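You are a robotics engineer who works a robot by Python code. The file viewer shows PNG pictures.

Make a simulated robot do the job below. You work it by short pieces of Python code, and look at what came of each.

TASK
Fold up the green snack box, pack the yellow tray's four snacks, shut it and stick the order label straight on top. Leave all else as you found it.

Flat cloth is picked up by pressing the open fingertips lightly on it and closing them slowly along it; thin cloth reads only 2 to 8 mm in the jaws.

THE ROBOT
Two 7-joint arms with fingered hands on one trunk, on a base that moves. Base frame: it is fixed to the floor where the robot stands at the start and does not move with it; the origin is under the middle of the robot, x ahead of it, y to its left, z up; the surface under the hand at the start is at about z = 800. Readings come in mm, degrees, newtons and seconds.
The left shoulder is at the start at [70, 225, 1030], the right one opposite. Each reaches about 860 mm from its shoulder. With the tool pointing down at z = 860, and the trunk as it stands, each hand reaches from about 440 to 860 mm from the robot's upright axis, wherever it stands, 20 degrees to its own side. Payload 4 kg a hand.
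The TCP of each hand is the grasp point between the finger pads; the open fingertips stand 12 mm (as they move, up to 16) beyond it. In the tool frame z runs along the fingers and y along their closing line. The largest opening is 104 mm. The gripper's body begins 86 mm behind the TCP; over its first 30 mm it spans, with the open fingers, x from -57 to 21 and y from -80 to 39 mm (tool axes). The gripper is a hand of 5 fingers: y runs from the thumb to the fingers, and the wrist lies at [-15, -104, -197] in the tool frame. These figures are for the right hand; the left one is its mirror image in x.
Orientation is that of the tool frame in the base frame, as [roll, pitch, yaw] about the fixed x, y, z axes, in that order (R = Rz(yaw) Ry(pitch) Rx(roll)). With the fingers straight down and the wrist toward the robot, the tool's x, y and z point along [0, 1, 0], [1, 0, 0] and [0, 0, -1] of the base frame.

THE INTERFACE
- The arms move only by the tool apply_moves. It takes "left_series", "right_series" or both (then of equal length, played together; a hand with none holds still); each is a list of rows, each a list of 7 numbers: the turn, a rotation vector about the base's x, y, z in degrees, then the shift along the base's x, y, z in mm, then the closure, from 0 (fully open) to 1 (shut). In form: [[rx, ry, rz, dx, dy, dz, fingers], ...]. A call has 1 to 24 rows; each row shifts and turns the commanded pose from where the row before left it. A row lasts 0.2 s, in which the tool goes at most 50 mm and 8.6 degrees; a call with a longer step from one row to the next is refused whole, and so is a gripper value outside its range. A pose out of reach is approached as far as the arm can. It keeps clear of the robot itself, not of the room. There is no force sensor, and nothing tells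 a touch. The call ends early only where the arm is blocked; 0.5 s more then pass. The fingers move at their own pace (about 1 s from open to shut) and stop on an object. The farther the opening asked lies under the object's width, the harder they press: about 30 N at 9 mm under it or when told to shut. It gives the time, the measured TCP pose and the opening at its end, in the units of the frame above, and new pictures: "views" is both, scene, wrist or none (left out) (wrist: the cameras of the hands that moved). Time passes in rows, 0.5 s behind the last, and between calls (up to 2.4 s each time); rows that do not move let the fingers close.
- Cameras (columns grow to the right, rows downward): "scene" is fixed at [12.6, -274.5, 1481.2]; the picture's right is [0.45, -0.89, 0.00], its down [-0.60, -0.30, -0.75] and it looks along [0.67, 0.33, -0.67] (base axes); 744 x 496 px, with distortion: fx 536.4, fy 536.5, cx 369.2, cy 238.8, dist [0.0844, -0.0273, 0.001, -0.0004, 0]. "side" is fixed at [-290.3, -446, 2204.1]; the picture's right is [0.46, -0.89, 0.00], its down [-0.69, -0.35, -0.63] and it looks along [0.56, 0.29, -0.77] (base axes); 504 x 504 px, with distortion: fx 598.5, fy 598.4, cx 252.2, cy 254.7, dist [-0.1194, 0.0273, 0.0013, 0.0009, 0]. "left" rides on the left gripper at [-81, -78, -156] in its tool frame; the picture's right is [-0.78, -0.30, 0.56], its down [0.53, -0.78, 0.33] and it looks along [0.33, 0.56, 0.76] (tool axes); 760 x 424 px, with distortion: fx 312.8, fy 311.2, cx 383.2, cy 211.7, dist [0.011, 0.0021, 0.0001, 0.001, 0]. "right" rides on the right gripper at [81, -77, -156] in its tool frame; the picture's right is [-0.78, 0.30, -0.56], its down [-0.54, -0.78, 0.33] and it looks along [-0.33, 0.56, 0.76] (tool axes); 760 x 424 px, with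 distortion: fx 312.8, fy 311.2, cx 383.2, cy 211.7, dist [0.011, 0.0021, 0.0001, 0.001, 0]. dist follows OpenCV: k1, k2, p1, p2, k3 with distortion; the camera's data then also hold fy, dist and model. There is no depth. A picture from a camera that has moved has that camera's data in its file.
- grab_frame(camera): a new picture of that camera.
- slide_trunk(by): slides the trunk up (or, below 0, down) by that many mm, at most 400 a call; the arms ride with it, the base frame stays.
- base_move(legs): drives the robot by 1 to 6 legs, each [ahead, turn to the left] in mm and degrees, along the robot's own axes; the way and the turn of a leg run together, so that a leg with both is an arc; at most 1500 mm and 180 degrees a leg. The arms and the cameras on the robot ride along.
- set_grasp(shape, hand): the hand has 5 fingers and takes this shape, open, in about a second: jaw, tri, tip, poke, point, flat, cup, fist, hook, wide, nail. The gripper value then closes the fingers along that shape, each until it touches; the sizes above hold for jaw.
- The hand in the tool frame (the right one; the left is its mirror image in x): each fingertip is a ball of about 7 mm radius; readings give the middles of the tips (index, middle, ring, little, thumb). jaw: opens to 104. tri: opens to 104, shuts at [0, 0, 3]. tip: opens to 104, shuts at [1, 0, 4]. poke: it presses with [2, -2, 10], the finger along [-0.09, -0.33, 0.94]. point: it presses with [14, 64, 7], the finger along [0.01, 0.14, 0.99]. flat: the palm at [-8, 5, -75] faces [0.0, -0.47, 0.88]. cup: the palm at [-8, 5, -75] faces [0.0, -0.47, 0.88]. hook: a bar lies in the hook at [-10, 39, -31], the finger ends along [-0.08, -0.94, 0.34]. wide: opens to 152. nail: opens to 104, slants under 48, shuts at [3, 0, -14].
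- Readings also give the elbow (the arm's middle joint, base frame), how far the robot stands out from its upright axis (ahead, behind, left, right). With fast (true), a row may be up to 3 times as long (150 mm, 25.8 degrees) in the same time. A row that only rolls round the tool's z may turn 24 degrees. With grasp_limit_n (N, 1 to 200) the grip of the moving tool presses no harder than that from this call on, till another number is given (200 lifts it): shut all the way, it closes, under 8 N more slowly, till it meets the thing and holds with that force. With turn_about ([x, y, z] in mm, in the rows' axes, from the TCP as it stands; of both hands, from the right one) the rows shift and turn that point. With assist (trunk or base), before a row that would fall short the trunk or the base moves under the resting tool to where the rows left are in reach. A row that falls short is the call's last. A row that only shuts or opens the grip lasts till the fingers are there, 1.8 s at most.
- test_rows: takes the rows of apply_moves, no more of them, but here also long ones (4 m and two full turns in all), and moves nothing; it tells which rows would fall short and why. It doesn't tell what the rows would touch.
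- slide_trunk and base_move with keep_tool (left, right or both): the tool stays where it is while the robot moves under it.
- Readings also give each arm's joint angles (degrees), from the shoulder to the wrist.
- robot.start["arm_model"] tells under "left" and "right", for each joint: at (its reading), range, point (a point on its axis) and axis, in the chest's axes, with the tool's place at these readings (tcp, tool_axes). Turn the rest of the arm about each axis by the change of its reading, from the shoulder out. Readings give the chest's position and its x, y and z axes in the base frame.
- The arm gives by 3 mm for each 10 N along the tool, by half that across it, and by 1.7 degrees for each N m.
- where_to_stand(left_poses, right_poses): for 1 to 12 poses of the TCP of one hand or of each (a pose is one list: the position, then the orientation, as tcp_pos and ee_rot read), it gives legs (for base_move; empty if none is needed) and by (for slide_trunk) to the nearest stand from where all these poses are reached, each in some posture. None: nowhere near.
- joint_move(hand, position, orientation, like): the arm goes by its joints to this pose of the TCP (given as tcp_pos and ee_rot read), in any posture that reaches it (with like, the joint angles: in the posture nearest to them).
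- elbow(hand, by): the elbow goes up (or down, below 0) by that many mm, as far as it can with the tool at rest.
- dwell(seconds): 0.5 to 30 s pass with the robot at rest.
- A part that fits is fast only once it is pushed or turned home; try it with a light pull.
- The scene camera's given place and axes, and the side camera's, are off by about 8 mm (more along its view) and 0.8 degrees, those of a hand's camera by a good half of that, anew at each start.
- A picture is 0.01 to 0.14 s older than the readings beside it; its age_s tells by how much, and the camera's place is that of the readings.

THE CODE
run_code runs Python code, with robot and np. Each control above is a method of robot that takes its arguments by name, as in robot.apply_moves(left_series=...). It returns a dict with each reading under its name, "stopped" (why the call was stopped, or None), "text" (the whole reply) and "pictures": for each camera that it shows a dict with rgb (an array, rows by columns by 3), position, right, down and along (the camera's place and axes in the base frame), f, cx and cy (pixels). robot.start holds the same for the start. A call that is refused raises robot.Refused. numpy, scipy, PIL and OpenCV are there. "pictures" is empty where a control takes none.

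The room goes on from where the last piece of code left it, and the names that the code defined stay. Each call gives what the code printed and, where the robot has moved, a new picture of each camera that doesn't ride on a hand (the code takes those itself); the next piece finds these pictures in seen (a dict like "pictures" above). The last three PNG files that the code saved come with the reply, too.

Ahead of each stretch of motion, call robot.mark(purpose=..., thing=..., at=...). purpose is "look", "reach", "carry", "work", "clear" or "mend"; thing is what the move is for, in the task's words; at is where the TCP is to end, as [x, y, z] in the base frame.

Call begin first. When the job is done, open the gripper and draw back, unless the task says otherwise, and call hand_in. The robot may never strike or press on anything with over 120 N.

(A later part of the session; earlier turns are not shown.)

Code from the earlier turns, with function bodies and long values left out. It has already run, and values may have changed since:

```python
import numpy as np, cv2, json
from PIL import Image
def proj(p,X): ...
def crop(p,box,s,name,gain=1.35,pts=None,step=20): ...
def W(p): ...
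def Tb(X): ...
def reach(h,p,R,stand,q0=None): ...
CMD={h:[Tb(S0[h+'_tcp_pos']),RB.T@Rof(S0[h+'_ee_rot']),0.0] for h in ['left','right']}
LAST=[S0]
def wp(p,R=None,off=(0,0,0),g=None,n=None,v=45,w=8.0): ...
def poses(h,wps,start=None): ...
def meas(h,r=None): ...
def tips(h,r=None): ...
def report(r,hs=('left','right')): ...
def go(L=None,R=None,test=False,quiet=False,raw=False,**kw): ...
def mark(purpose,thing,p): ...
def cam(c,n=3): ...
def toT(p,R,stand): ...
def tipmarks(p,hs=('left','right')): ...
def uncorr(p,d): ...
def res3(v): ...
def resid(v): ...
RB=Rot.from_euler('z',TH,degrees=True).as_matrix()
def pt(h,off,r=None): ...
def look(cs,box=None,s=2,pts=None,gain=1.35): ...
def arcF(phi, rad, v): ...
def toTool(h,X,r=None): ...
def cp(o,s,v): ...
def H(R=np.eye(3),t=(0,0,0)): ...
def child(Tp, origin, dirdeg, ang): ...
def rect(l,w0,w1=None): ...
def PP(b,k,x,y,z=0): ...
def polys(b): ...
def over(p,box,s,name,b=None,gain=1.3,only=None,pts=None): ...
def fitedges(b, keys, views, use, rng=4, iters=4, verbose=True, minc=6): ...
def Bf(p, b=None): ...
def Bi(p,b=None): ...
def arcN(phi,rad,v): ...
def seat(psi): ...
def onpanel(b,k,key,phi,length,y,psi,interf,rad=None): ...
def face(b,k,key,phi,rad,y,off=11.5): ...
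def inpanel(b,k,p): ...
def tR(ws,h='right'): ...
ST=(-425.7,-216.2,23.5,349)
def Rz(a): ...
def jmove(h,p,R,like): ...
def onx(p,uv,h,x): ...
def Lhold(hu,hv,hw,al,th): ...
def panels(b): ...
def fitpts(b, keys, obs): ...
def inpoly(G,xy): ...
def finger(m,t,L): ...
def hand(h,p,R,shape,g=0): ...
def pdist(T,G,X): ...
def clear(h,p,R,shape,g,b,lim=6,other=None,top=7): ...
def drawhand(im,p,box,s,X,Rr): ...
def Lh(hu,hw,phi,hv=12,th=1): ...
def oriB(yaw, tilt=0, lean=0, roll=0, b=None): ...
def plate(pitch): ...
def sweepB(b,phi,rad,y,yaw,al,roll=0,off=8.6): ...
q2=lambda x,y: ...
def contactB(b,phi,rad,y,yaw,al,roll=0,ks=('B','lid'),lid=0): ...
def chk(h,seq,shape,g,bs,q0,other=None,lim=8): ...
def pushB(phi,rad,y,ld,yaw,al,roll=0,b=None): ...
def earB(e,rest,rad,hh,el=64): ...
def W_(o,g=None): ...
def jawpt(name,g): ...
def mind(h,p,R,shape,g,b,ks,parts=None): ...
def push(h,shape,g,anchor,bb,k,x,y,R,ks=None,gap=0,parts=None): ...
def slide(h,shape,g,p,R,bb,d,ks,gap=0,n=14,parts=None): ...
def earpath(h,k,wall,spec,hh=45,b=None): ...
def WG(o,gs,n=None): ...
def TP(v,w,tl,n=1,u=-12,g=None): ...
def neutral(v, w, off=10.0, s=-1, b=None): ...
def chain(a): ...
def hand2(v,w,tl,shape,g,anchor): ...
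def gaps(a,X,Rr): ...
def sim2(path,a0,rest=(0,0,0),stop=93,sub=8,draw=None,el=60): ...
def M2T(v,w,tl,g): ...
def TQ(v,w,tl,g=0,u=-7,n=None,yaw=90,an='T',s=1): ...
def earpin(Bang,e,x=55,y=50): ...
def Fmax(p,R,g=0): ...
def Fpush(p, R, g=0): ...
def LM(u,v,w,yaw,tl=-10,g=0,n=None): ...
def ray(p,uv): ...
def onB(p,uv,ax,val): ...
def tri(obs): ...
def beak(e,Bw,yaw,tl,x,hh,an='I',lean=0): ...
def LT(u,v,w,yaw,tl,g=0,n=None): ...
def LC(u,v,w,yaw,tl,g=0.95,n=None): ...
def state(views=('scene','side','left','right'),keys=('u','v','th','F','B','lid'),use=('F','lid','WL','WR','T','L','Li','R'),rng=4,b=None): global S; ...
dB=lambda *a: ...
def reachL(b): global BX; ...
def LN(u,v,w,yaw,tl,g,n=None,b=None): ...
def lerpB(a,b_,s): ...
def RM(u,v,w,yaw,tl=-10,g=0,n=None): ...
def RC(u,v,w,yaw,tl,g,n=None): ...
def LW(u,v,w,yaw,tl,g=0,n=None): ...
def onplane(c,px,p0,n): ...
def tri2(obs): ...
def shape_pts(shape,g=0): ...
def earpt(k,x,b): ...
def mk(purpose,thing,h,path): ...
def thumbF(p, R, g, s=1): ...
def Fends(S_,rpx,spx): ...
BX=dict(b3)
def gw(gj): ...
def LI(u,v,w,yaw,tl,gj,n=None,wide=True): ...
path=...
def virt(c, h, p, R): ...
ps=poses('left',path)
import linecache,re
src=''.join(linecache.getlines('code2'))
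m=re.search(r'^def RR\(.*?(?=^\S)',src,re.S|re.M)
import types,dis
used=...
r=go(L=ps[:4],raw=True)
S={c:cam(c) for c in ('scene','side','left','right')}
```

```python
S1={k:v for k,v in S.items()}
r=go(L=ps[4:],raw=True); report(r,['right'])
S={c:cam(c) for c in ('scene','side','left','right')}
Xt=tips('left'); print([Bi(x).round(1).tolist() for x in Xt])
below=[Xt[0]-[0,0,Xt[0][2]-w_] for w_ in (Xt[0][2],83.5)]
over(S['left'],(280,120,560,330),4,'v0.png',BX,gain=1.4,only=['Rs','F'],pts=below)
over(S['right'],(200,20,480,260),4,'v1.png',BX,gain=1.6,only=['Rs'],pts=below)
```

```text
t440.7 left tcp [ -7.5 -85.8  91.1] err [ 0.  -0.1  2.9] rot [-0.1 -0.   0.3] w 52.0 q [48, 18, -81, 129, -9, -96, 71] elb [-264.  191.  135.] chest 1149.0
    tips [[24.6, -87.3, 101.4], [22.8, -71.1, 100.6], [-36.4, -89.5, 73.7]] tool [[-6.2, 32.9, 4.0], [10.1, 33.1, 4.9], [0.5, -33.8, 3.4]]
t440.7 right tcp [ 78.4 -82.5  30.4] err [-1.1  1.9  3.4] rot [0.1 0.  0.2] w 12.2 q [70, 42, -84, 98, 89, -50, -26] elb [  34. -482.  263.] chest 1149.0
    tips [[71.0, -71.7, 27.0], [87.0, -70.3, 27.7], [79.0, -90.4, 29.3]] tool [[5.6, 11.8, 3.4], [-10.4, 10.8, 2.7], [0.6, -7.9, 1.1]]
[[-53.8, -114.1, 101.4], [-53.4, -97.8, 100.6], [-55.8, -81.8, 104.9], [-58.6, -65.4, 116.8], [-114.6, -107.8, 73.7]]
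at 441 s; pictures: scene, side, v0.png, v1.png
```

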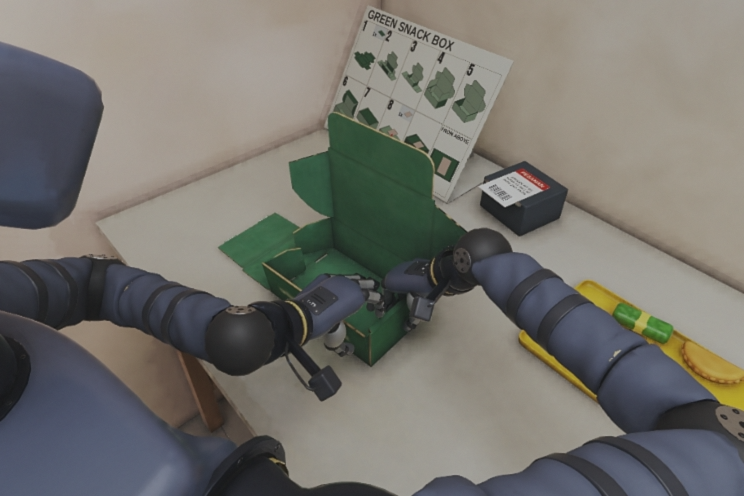

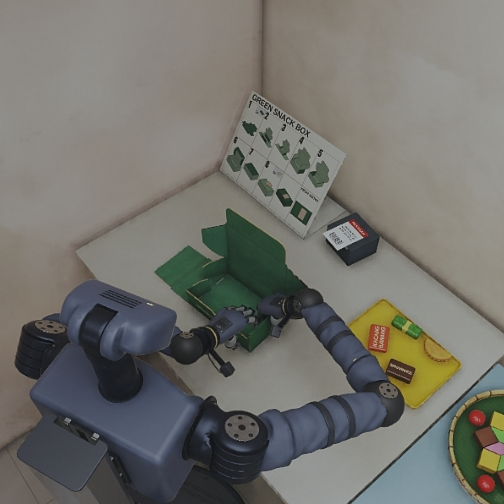

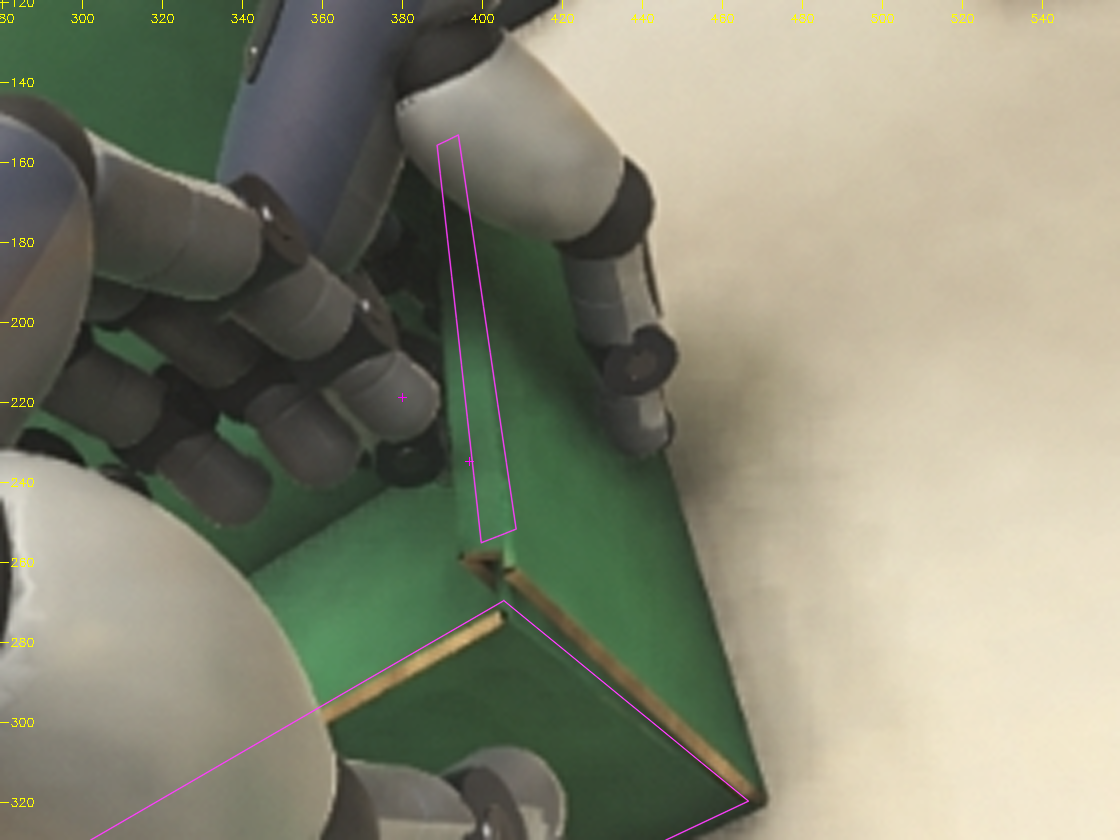

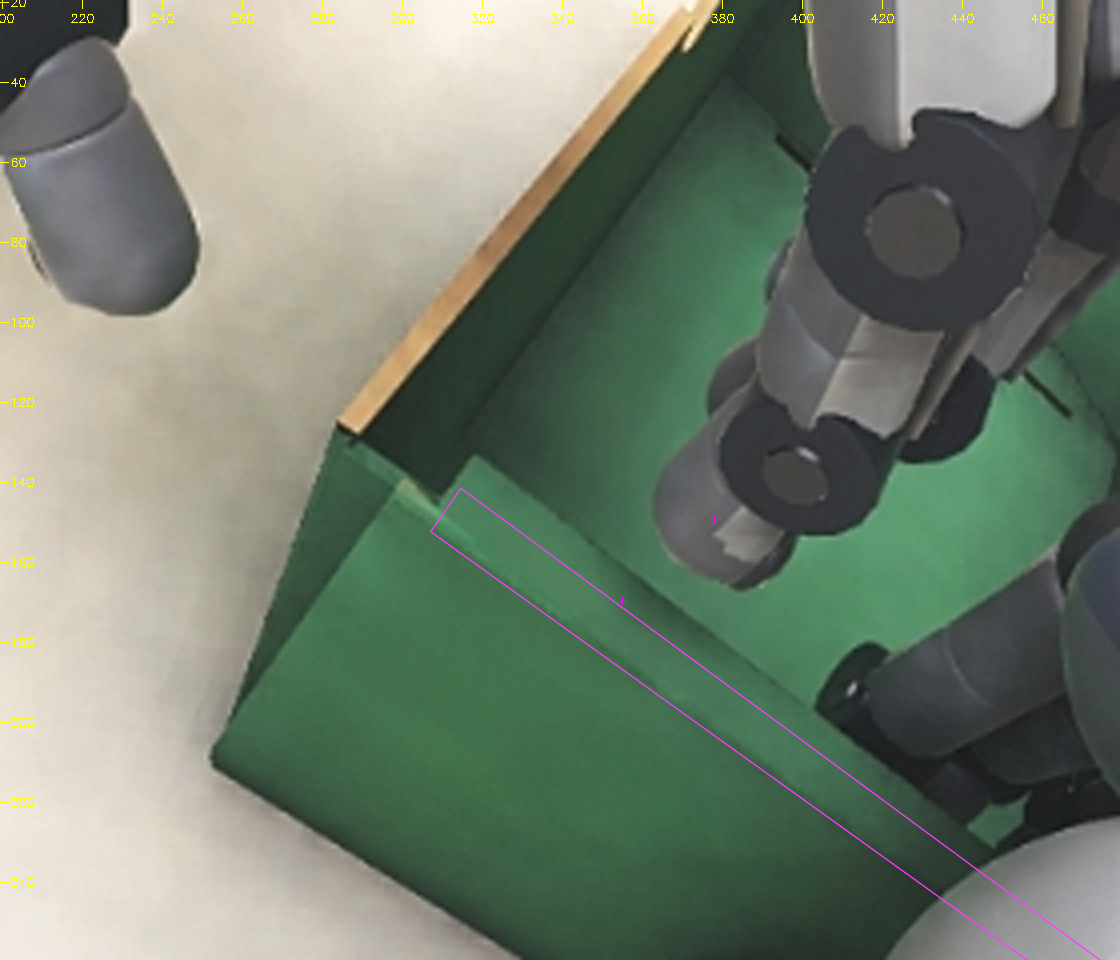

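```python
path=[LI(-54,-114,88,0,25,0.5,n=1),LI(-54,-114,82,0,25,0.5,n=1),LI(-54,-114,77,0,25,0.5,n=1)]
mk('work','green snack box: press the right wall top down so the tabs click in','left',path)
S2b={k:v for k,v in S.items()}
r=go(L=path); report(r,['right']); print(r['text'][-300:]); print([k for k in r if k not in ('text','pictures')][-12:])
S={c:cam(c) for c in ('scene','side','left','right')}
Xt=tips('left'); print([Bi(x).round(1).tolist() for x in Xt])
a=crop(S2b['right'],(270,100,370,200),7,None,gain=1.7,step=10); b_=crop(S['right'],(270,100,370,200),7,None,gain=1.7,step=10)
Image.fromarray(np.hstack([a,b_])).save('v0.png')
crop(S['left'],(280,120,560,350),4,'v1.png',gain=1.5)
crop(S['right'],(200,20,480,300),4,'v2.png',gain=1.6)
```

```text
t441.8 left tcp [-10.1 -88.4  76.1] err [-2.5 -2.7  9.9] rot [-0.2 -1.4  0. ] w 53.0 q [46, 19, -84, 127, -12, -93, 74] elb [-271.  196.  132.] chest 1149.9
    tips [[24.5, -89.7, 89.4], [20.0, -73.8, 86.4], [-38.6, -92.1, 58.0]] tool [[-6.2, 36.4, 3.3], [10.1, 33.1, 4.9], [0.5, -33.8, 3.4]]
t441.8 right tcp [ 78.2 -82.8  30.4] err [-1.3  1.6  3.4] rot [ 0.3 -0.1  0.1] w 11.5 q [70, 42, -84, 98, 89, -50, -26] elb [  34. -482.  263.] chest 1149.9
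    tips [[70.9, -72.0, 27.1], [87.0, -70.3, 29.1], [78.8, -90.7, 29.3]] tool [[5.6, 11.8, 3.4], [-10.6, 11.0, 1.4], [0.6, -7.9, 1.1]]
ints allow a turn about the tool's z of: [100.0, -50.0]
trunk travel left (down, up): [-645.0, 295.0]
robot x, y, heading: [-1.1, 2.5, -0.2]
stands out: [580.0, 270.0, 378.0, 499.0]
chest position: [-1.7, 2.0, 1149.9]
chest axes: [[1.0, 0.0001, 0.002], [-0.0001, 1.0, -0.0007], [-0.002, 0.0007, 1.0]]
['right_ee_rot', 'right_grip_width', 'right_shape', 'right_fingertips', 'right_joint angles', 'right_elbow', "left joints allow a turn about the tool's z of", 'trunk travel left (down, up)', 'robot x, y, heading', 'stands out', 'chest position', 'chest axes']
[[-54.2, -116.4, 89.4], [-56.5, -100.1, 86.4], [-58.9, -84.1, 90.5], [-61.9, -67.6, 102.2], [-117.0, -110.0, 58.0]]
at 442 s; pictures: scene, side, v0.png, v1.png, v2.png
```

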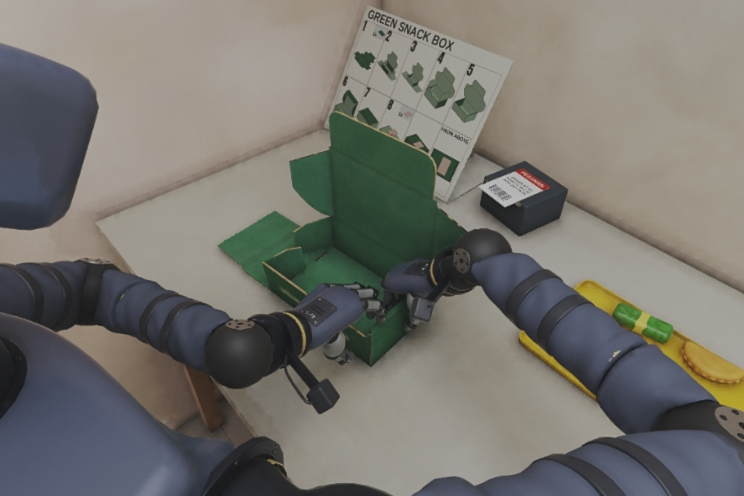

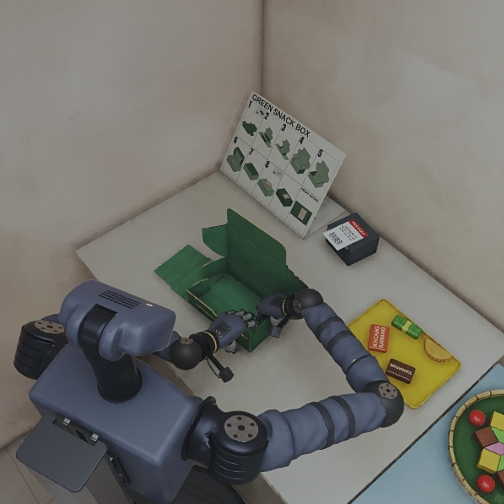

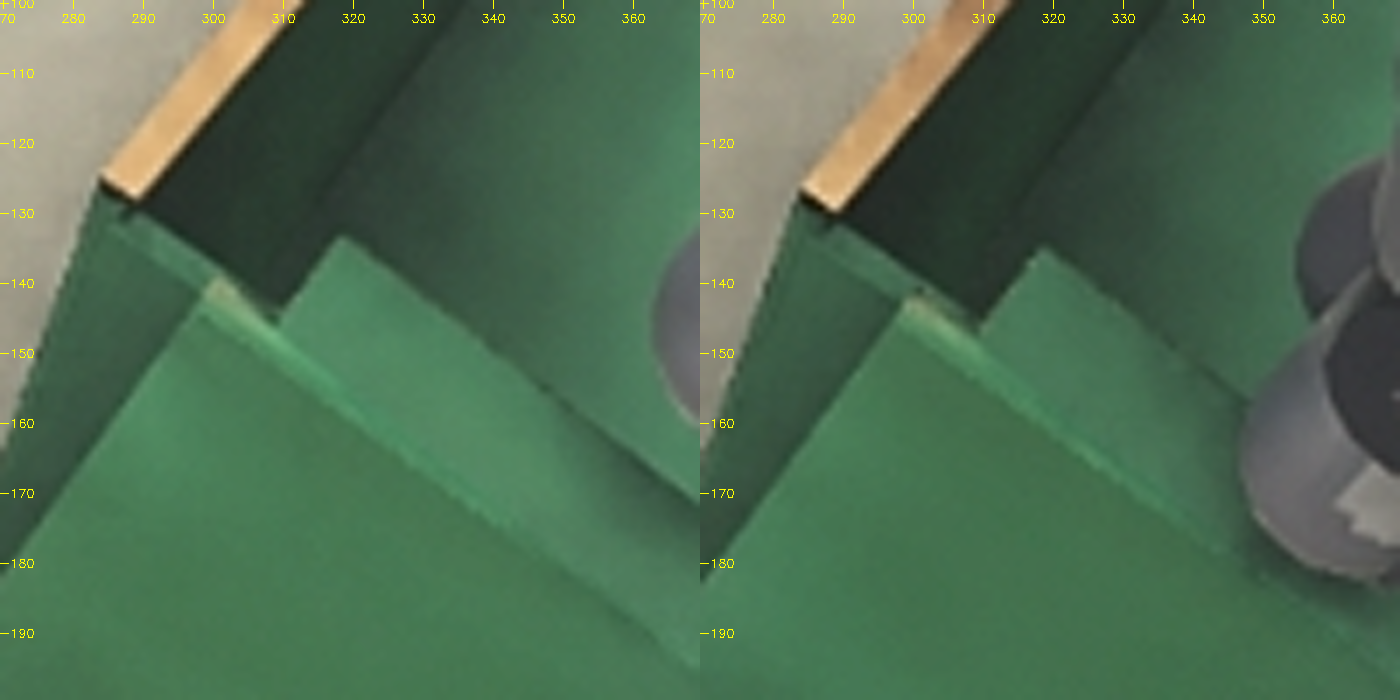

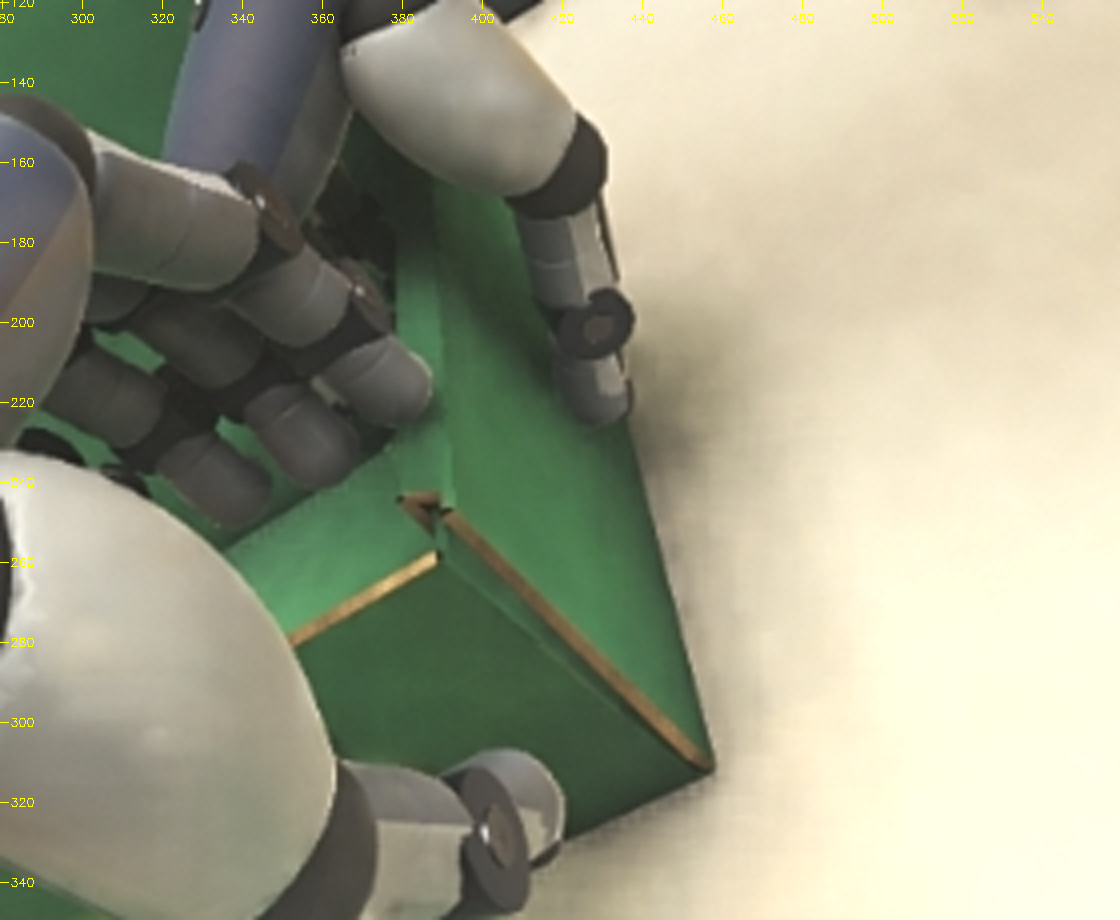

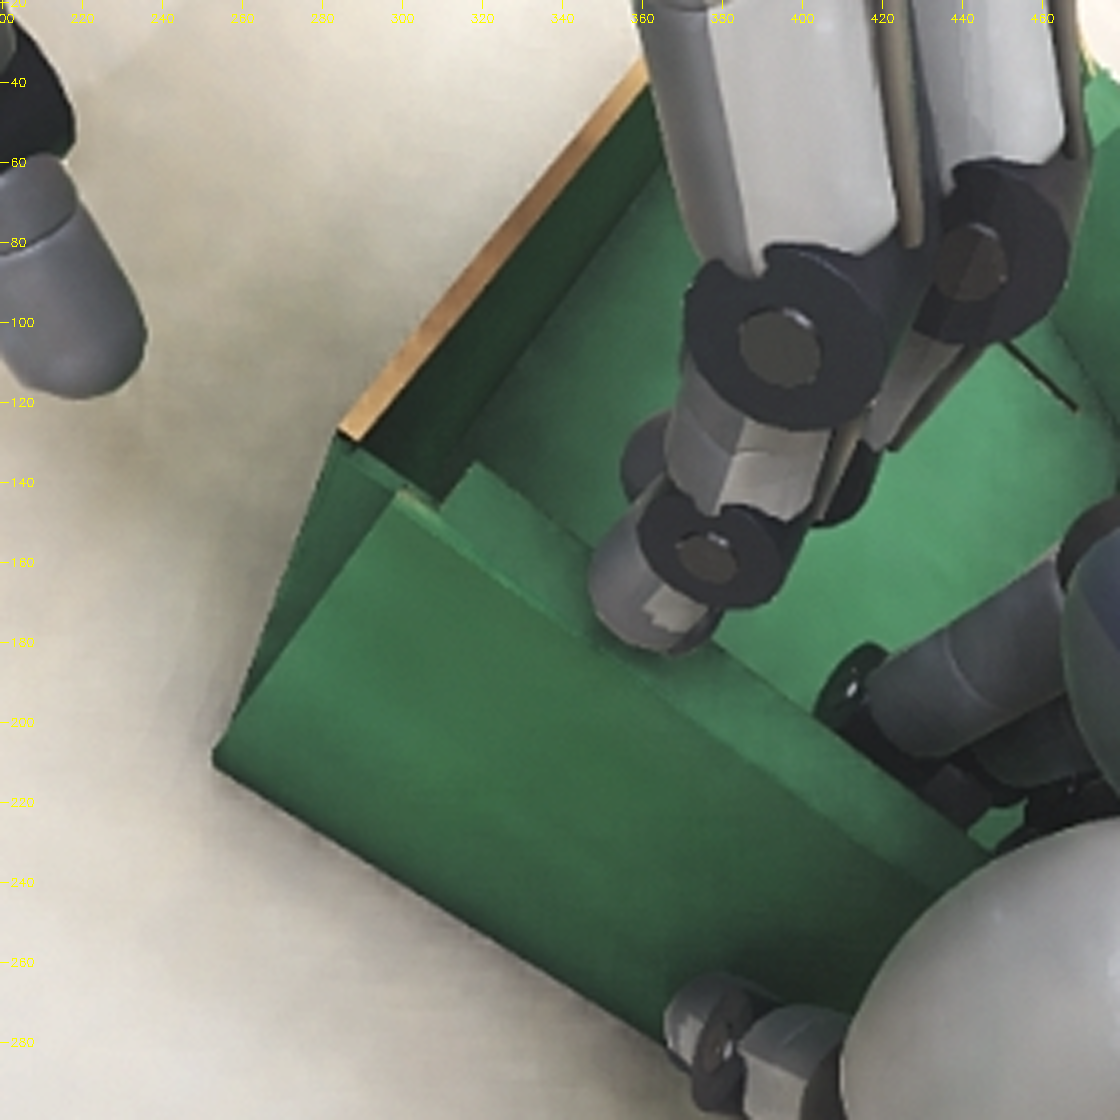

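```python
SL=cam('left',8)
a=crop(S2b['left'],(380,245,425,290),16,None,gain=1.8,step=10); b_=crop(SL,(366,230,411,275),16,None,gain=1.8,step=10)
Image.fromarray(np.hstack([a,b_])).save('v0.png')
crop(S1['left'],(690,175,750,225),18,'v1.png',gain=3.2,step=10)
for nm,c,pts_ in [('before',S2b['left'],[(394.5,258.5),(404.5,258),(406.5,262),(470,319),(405,273.5)]),('after',SL,[(379.7,244),(389,243.5),(391.5,247.5),(456,311),(388.5,258.5)])]:
    out=[]
    for px,u in zip(pts_,(-74,-74,-78,-78,-87)):
        out.append(Bi(onplane(c,px,Bf((u,0,0)),dB(1,0,0))).round(1).tolist())
    print(nm,out)
```

```text
before [[-74.0, -110.2, 83.1], [-74.0, -115.2, 79.3], [-78.0, -116.1, 79.0], [-78.0, -117.4, 2.5], [-87.0, -114.3, 79.5]]
after [[-74.0, -111.2, 82.4], [-74.0, -115.9, 79.1], [-78.0, -117.0, 78.3], [-78.0, -116.4, 1.8], [-87.0, -114.8, 79.0]]
at 442 s; pictures: v0.png, v1.png
```

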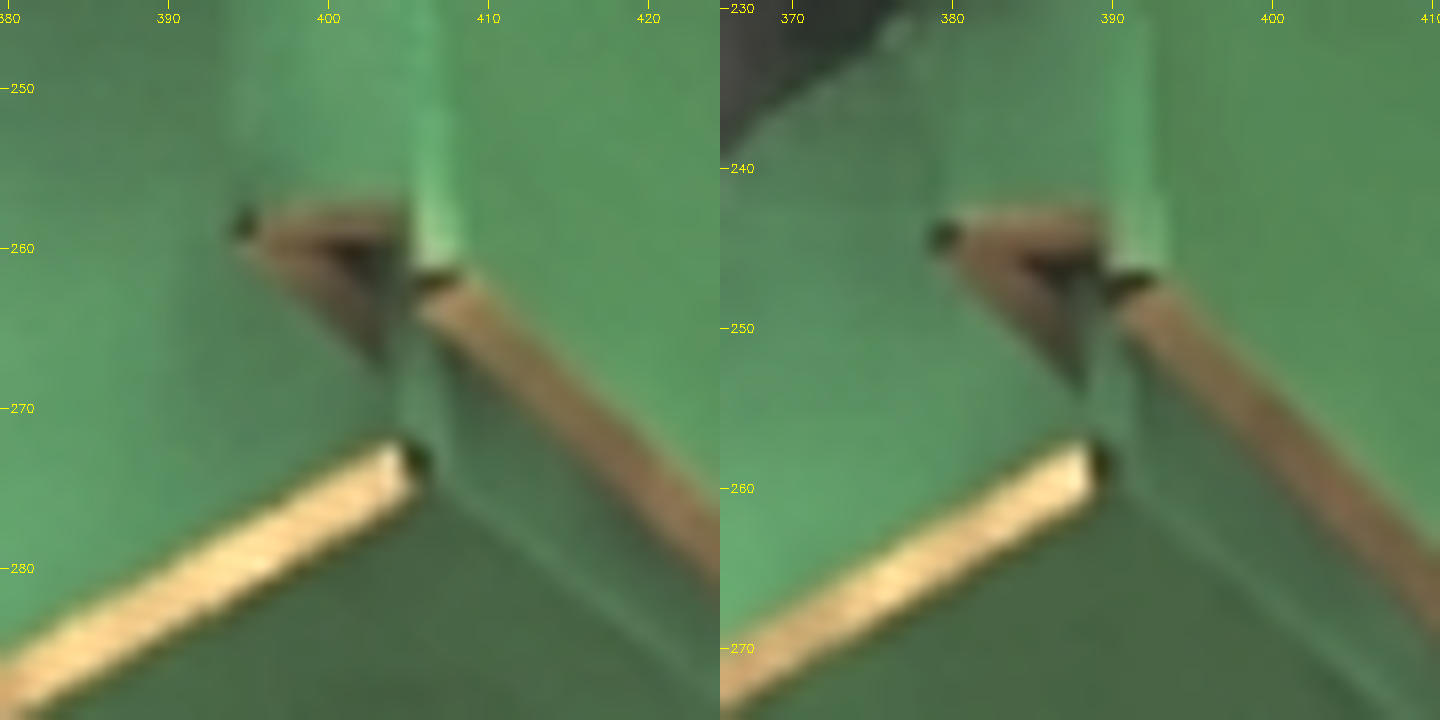

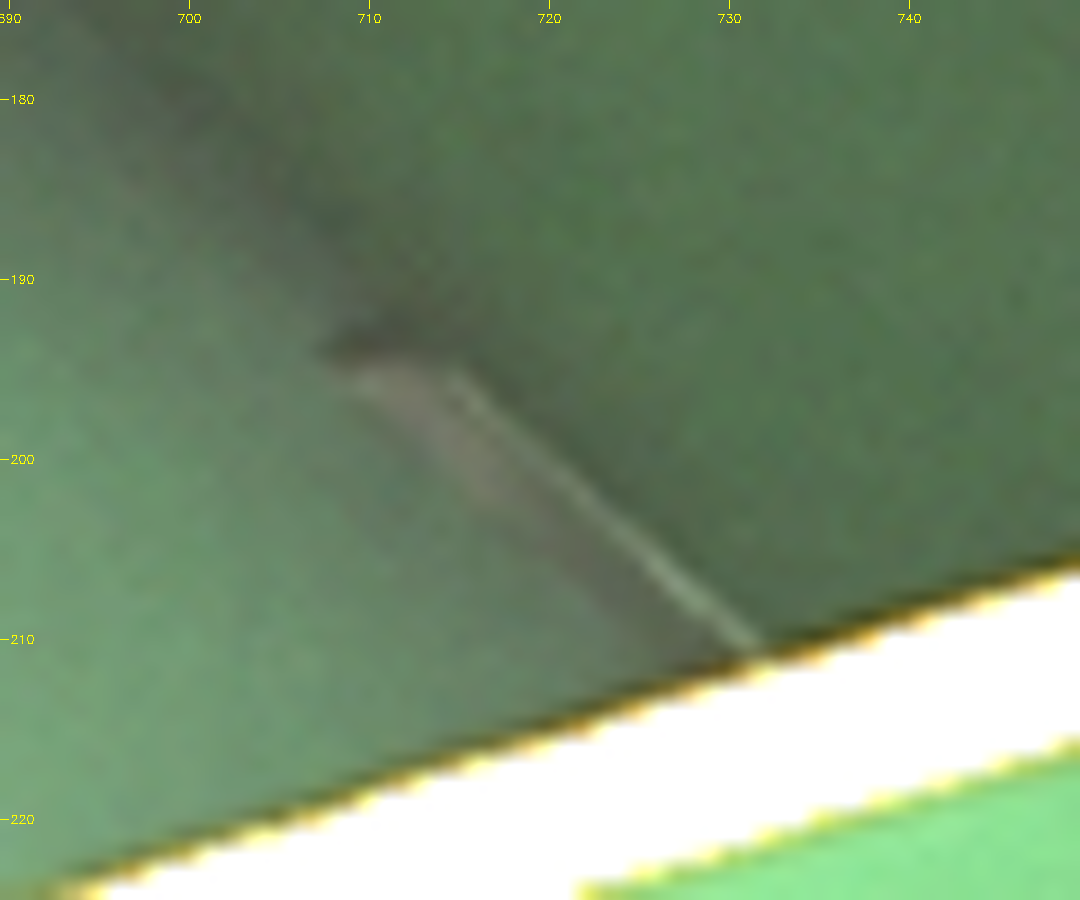

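```python
pR,RRm=meas('right'); OR=hand('right',pR,RRm,'jaw',0.95); qL=np.array(LAST[0]['left_joint angles'],float)
path=[LI(-56,-113,86,0,27,0.5,n=1),LI(-62,-111.5,92,0,35,0.75,n=2),LI(-57,-111,90.5,0,35,0.75,n=1),LI(-51,-111,89.5,0,35,0.75,n=1),LI(-49,-111,84,0,35,0.75,n=1),LI(-48,-111,77,0,35,0.75,n=1)]
q=qL
for (p,R,g) in poses('left',path):
    q,ep,er,_=reach('left',p,R,ST,q); gj=(g-0.316)/0.684
    print(Bi(p).round(0),'thumb',Bi(p+R@jawpt('T',gj)).round(1),q.round(0),round(ep,1),clear('left',p,R,'wide',g,dict(BX,F=83),lim=5,other=OR))
go(L=path,test=True)
```

```text
[ -87. -107.   74.] thumb [-115.9 -107.    56.6] [ 46.  20. -84. 128. -13. -92.  74.] 0.1 indextip/Rs:-5 indextip/Ri:-5 indextip/FR:-1 indextip/R:0
[ -84. -106.   79.] thumb [-105.9 -106.2   62.5] [ 46.  20. -86. 128. -18. -91.  75.] 0.0 indextip/Rs:-2 indextip/Ri:-2 indextip/FR:3 indextip/R:3
[ -81. -105.   84.] thumb [ -96.1 -105.5   69.4] [ 46.  21. -88. 128. -23. -90.  76.] 0.0 indextip/Rs:1 indextip/Ri:1 thumbtip/F:2
[ -76. -105.   82.] thumb [ -91.1 -105.    67.9] [ 46.  21. -88. 127. -23. -89.  77.] 0.0 thumbtip/F:-3 indextip/Rs:0 indextip/Ri:0 thumbtip/FR:3 indextip/FR:4 indextip/R:4
[ -70. -105.   81.] thumb [ -85.1 -105.    66.9] [ 46.  21. -87. 126. -22. -88.  77.] 0.1 thumbtip/F:-9 indextip/Rs:-1 indextip/Ri:-1 thumbtip/FR:1 middle/OTHER:2 middletip/OTHER:2 indextip/FR:3
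[ -68. -105.   76.] thumb [ -83.1 -105.    61.4] [ 46.  21. -88. 125. -23. -87.  77.] 0.1 thumbtip/F:-7 indextip/Rs:-5 indextip/Ri:-5 indextip/FR:-2 middle/OTHER:0 thumbtip/FR:1 indextip/R:1
[ -67. -105.   69.] thumb [ -82.1 -105.    54.4] [ 46.  21. -88. 124. -24. -86.  78.] 0.1 thumbtip/F:-7 indextip/FR:-5 indextip/Rs:-5 indextip/Ri:-5 indextip/R:0 middle/OTHER:0 thumbtip/FR:1
7 rows; every row is in reach
left fingertips at the last pose, as now bent (base frame): [[481.0, -64.0, 889.0], [483.0, -47.0, 887.0], [485.0, -31.0, 890.0], [484.0, -16.0, 902.0], [426.0, -43.0, 849.0]]
at 442 s; pictures: scene, side
```

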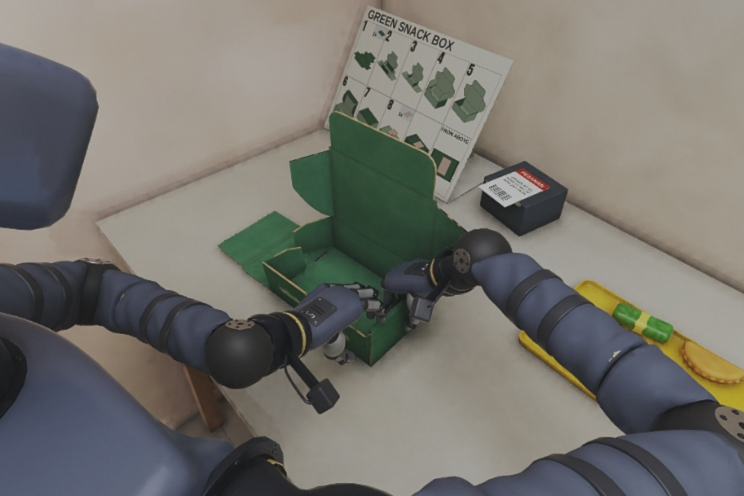

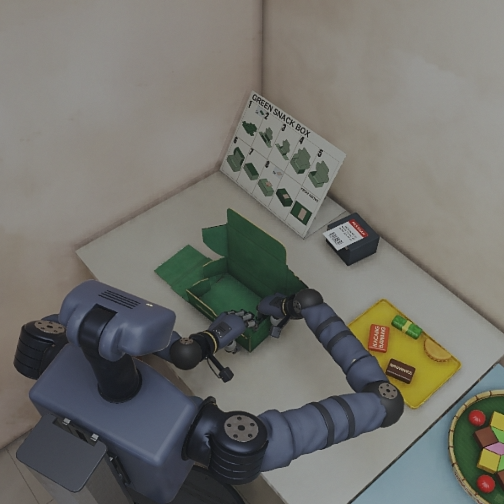

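```python
path=[LI(-56,-113,86,0,27,0.5,n=1),LI(-62,-111.5,92,0,35,0.75,n=2),LI(-57,-111,90.5,0,35,0.75,n=1),LI(-49,-111,89,0,35,0.75,n=2)]
mk('work','green snack box: push the front wall upright under the right fold','left',path)
r=go(L=path); report(r,['right'])
S={c:cam(c) for c in ('scene','side','left','right')}
Xt=tips('left'); print([Bi(x).round(1).tolist() for x in Xt])
crop(S['left'],(300,160,480,340),6,'v1.png',gain=1.6,step=10)
crop(S['right'],(200,20,480,300),4,'v2.png',gain=1.6)
```

```text
t443.5 left tcp [  6.3 -83.5  82.3] err [-3.4 -3.2  1.7] rot [ 0.   0.4 -0.2] w 31.0 q [46, 20, -87, 126, -22, -89, 76] elb [-277.  197.  128.] chest 1149.8
    tips [[26.5, -87.0, 90.6], [23.4, -69.6, 91.7], [-12.9, -85.1, 66.1]] tool [[-6.2, 20.8, 4.2], [11.4, 20.8, 3.0], [1.0, -25.1, 2.4]]
t443.5 right tcp [ 82.1 -83.8  31.1] err [2.6 0.7 4.1] rot [ 0.3 -0.2  0. ] w 10.5 q [70, 42, -84, 98, 89, -50, -26] elb [  34. -482.  263.] chest 1149.8
    tips [[74.8, -72.9, 27.7], [90.7, -72.2, 29.1], [83.6, -91.2, 29.3]] tool [[5.6, 11.8, 3.4], [-10.2, 10.1, 2.1], [-0.4, -7.6, 1.8]]
[[-51.9, -114.0, 90.6], [-52.5, -96.4, 91.7], [-56.3, -80.9, 93.3], [-60.1, -64.8, 104.0], [-90.7, -106.7, 66.1]]
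at 443 s; pictures: scene, side, v1.png, v2.png
```

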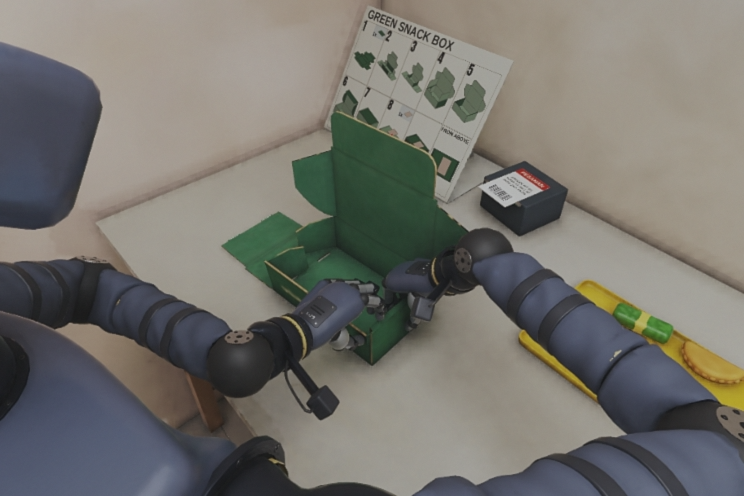

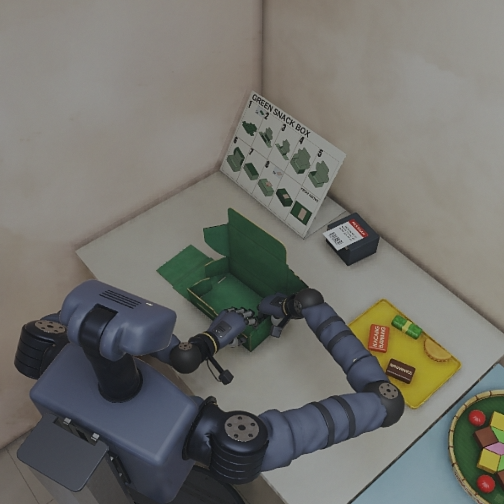

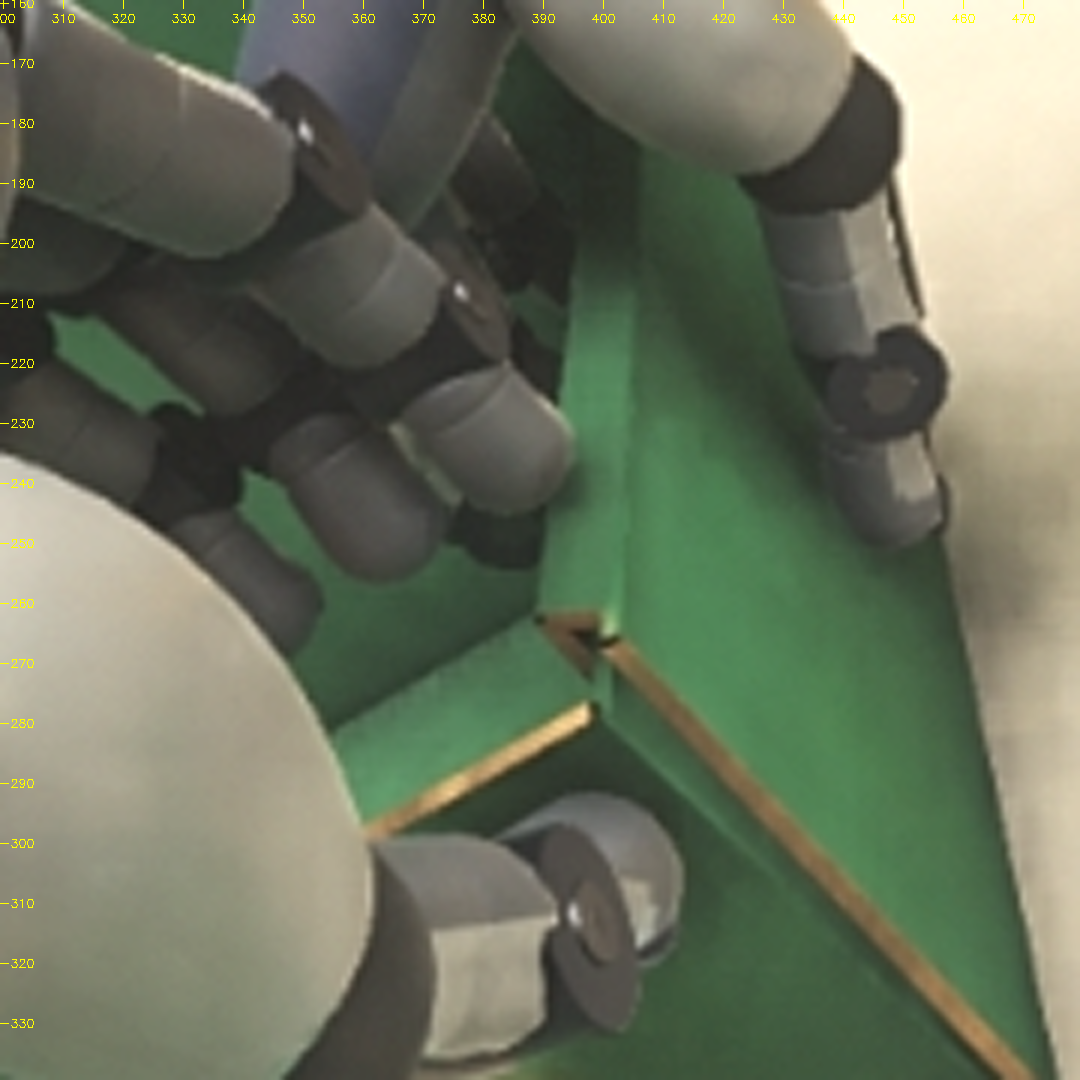

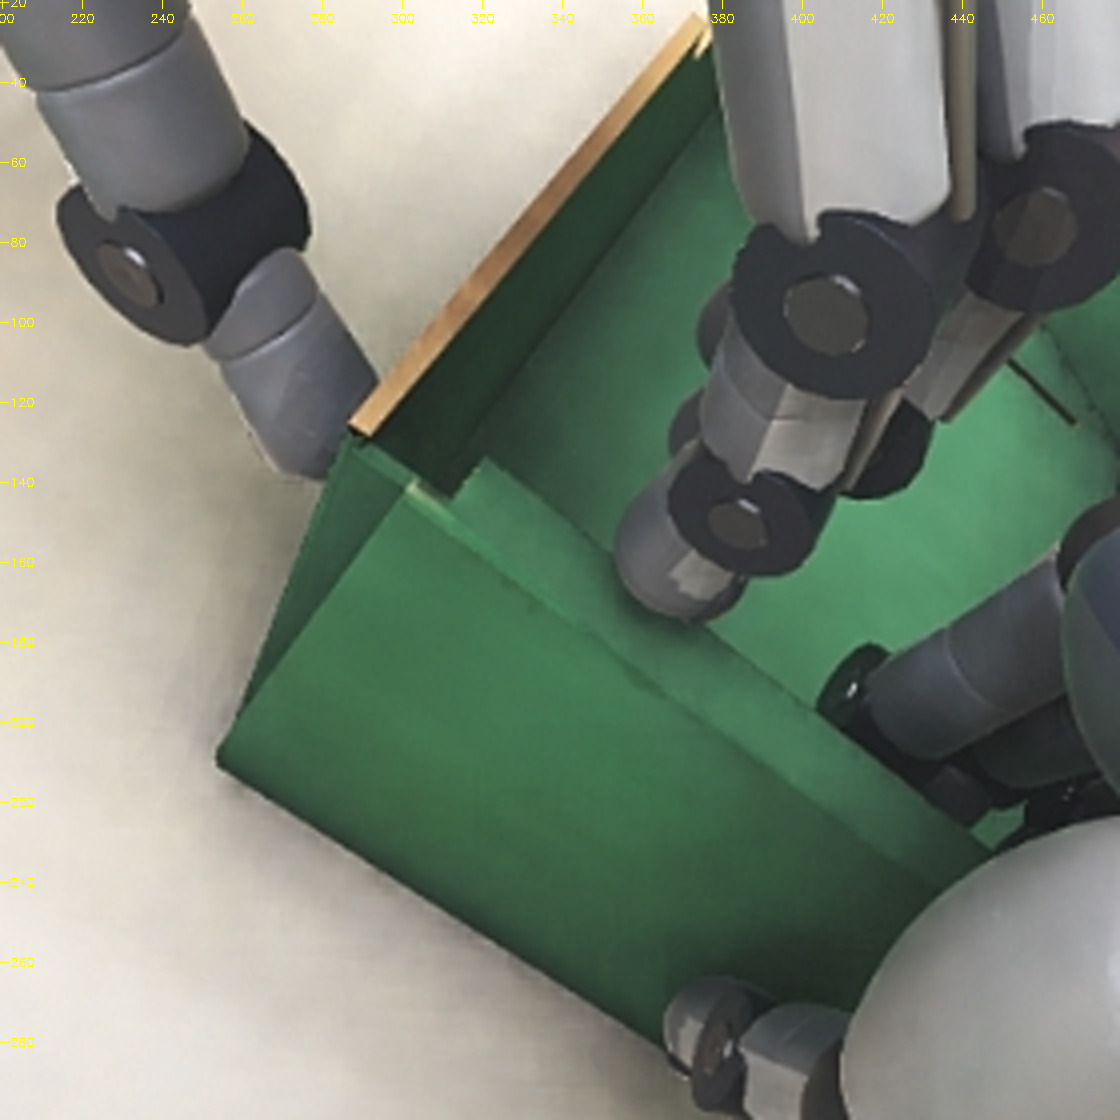

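```python
Sb={k:v for k,v in S.items()}
path=[LI(-43,-110,91,0,35,0.75,n=2)]
cR=Bi(CMD['right'][0]); pr=[wp(CMD['right'][0]+dB(-3,0,-1),n=2)]
mk('work','green snack box: push the front wall upright under the right fold','left',path)
r=go(L=path,R=pr)
S={c:cam(c) for c in ('scene','side','left','right')}
Xt=tips('left'); print([Bi(x).round(1).tolist() for x in Xt])
a=crop(Sb['right'],(250,90,400,220),5,None,gain=1.7,step=10); b_=crop(S['right'],(250,90,400,220),5,None,gain=1.7,step=10)
Image.fromarray(np.hstack([a,b_])).save('v0.png')
crop(S['left'],(300,160,480,340),6,'v1.png',gain=1.6,step=10)
```

```text
t444.2 left tcp [  9.7 -80.5  84.1] err [-5.8 -2.1  1.5] rot [ 0.   0.7 -0.1] w 31.8 q [47, 20, -86, 125, -21, -88, 76] elb [-274.  200.  136.] chest 1149.9
    tips [[30.0, -83.9, 92.3], [26.8, -66.6, 93.4], [-12.4, -83.0, 65.9]] tool [[-6.2, 20.8, 4.2], [11.4, 20.8, 3.0], [0.6, -28.7, 2.5]]
t444.2 right tcp [ 82.5 -84.1  31.3] err [6.  0.8 5.3] rot [ 0.5 -0.4 -0.2] w 8.7 q [70, 42, -84, 98, 89, -50, -26] elb [  34. -485.  262.] chest 1149.9
    tips [[76.2, -75.1, 28.5], [92.8, -73.2, 28.5], [84.4, -92.1, 29.0]] tool [[5.0, 9.8, 2.8], [-11.7, 9.3, 3.0], [-0.7, -8.2, 2.2]]
[[-48.0, -111.5, 92.3], [-48.7, -93.9, 93.4], [-52.5, -78.4, 95.0], [-57.9, -62.4, 105.2], [-89.9, -104.6, 65.9]]
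at 444 s; pictures: scene, side, v0.png, v1.png
```

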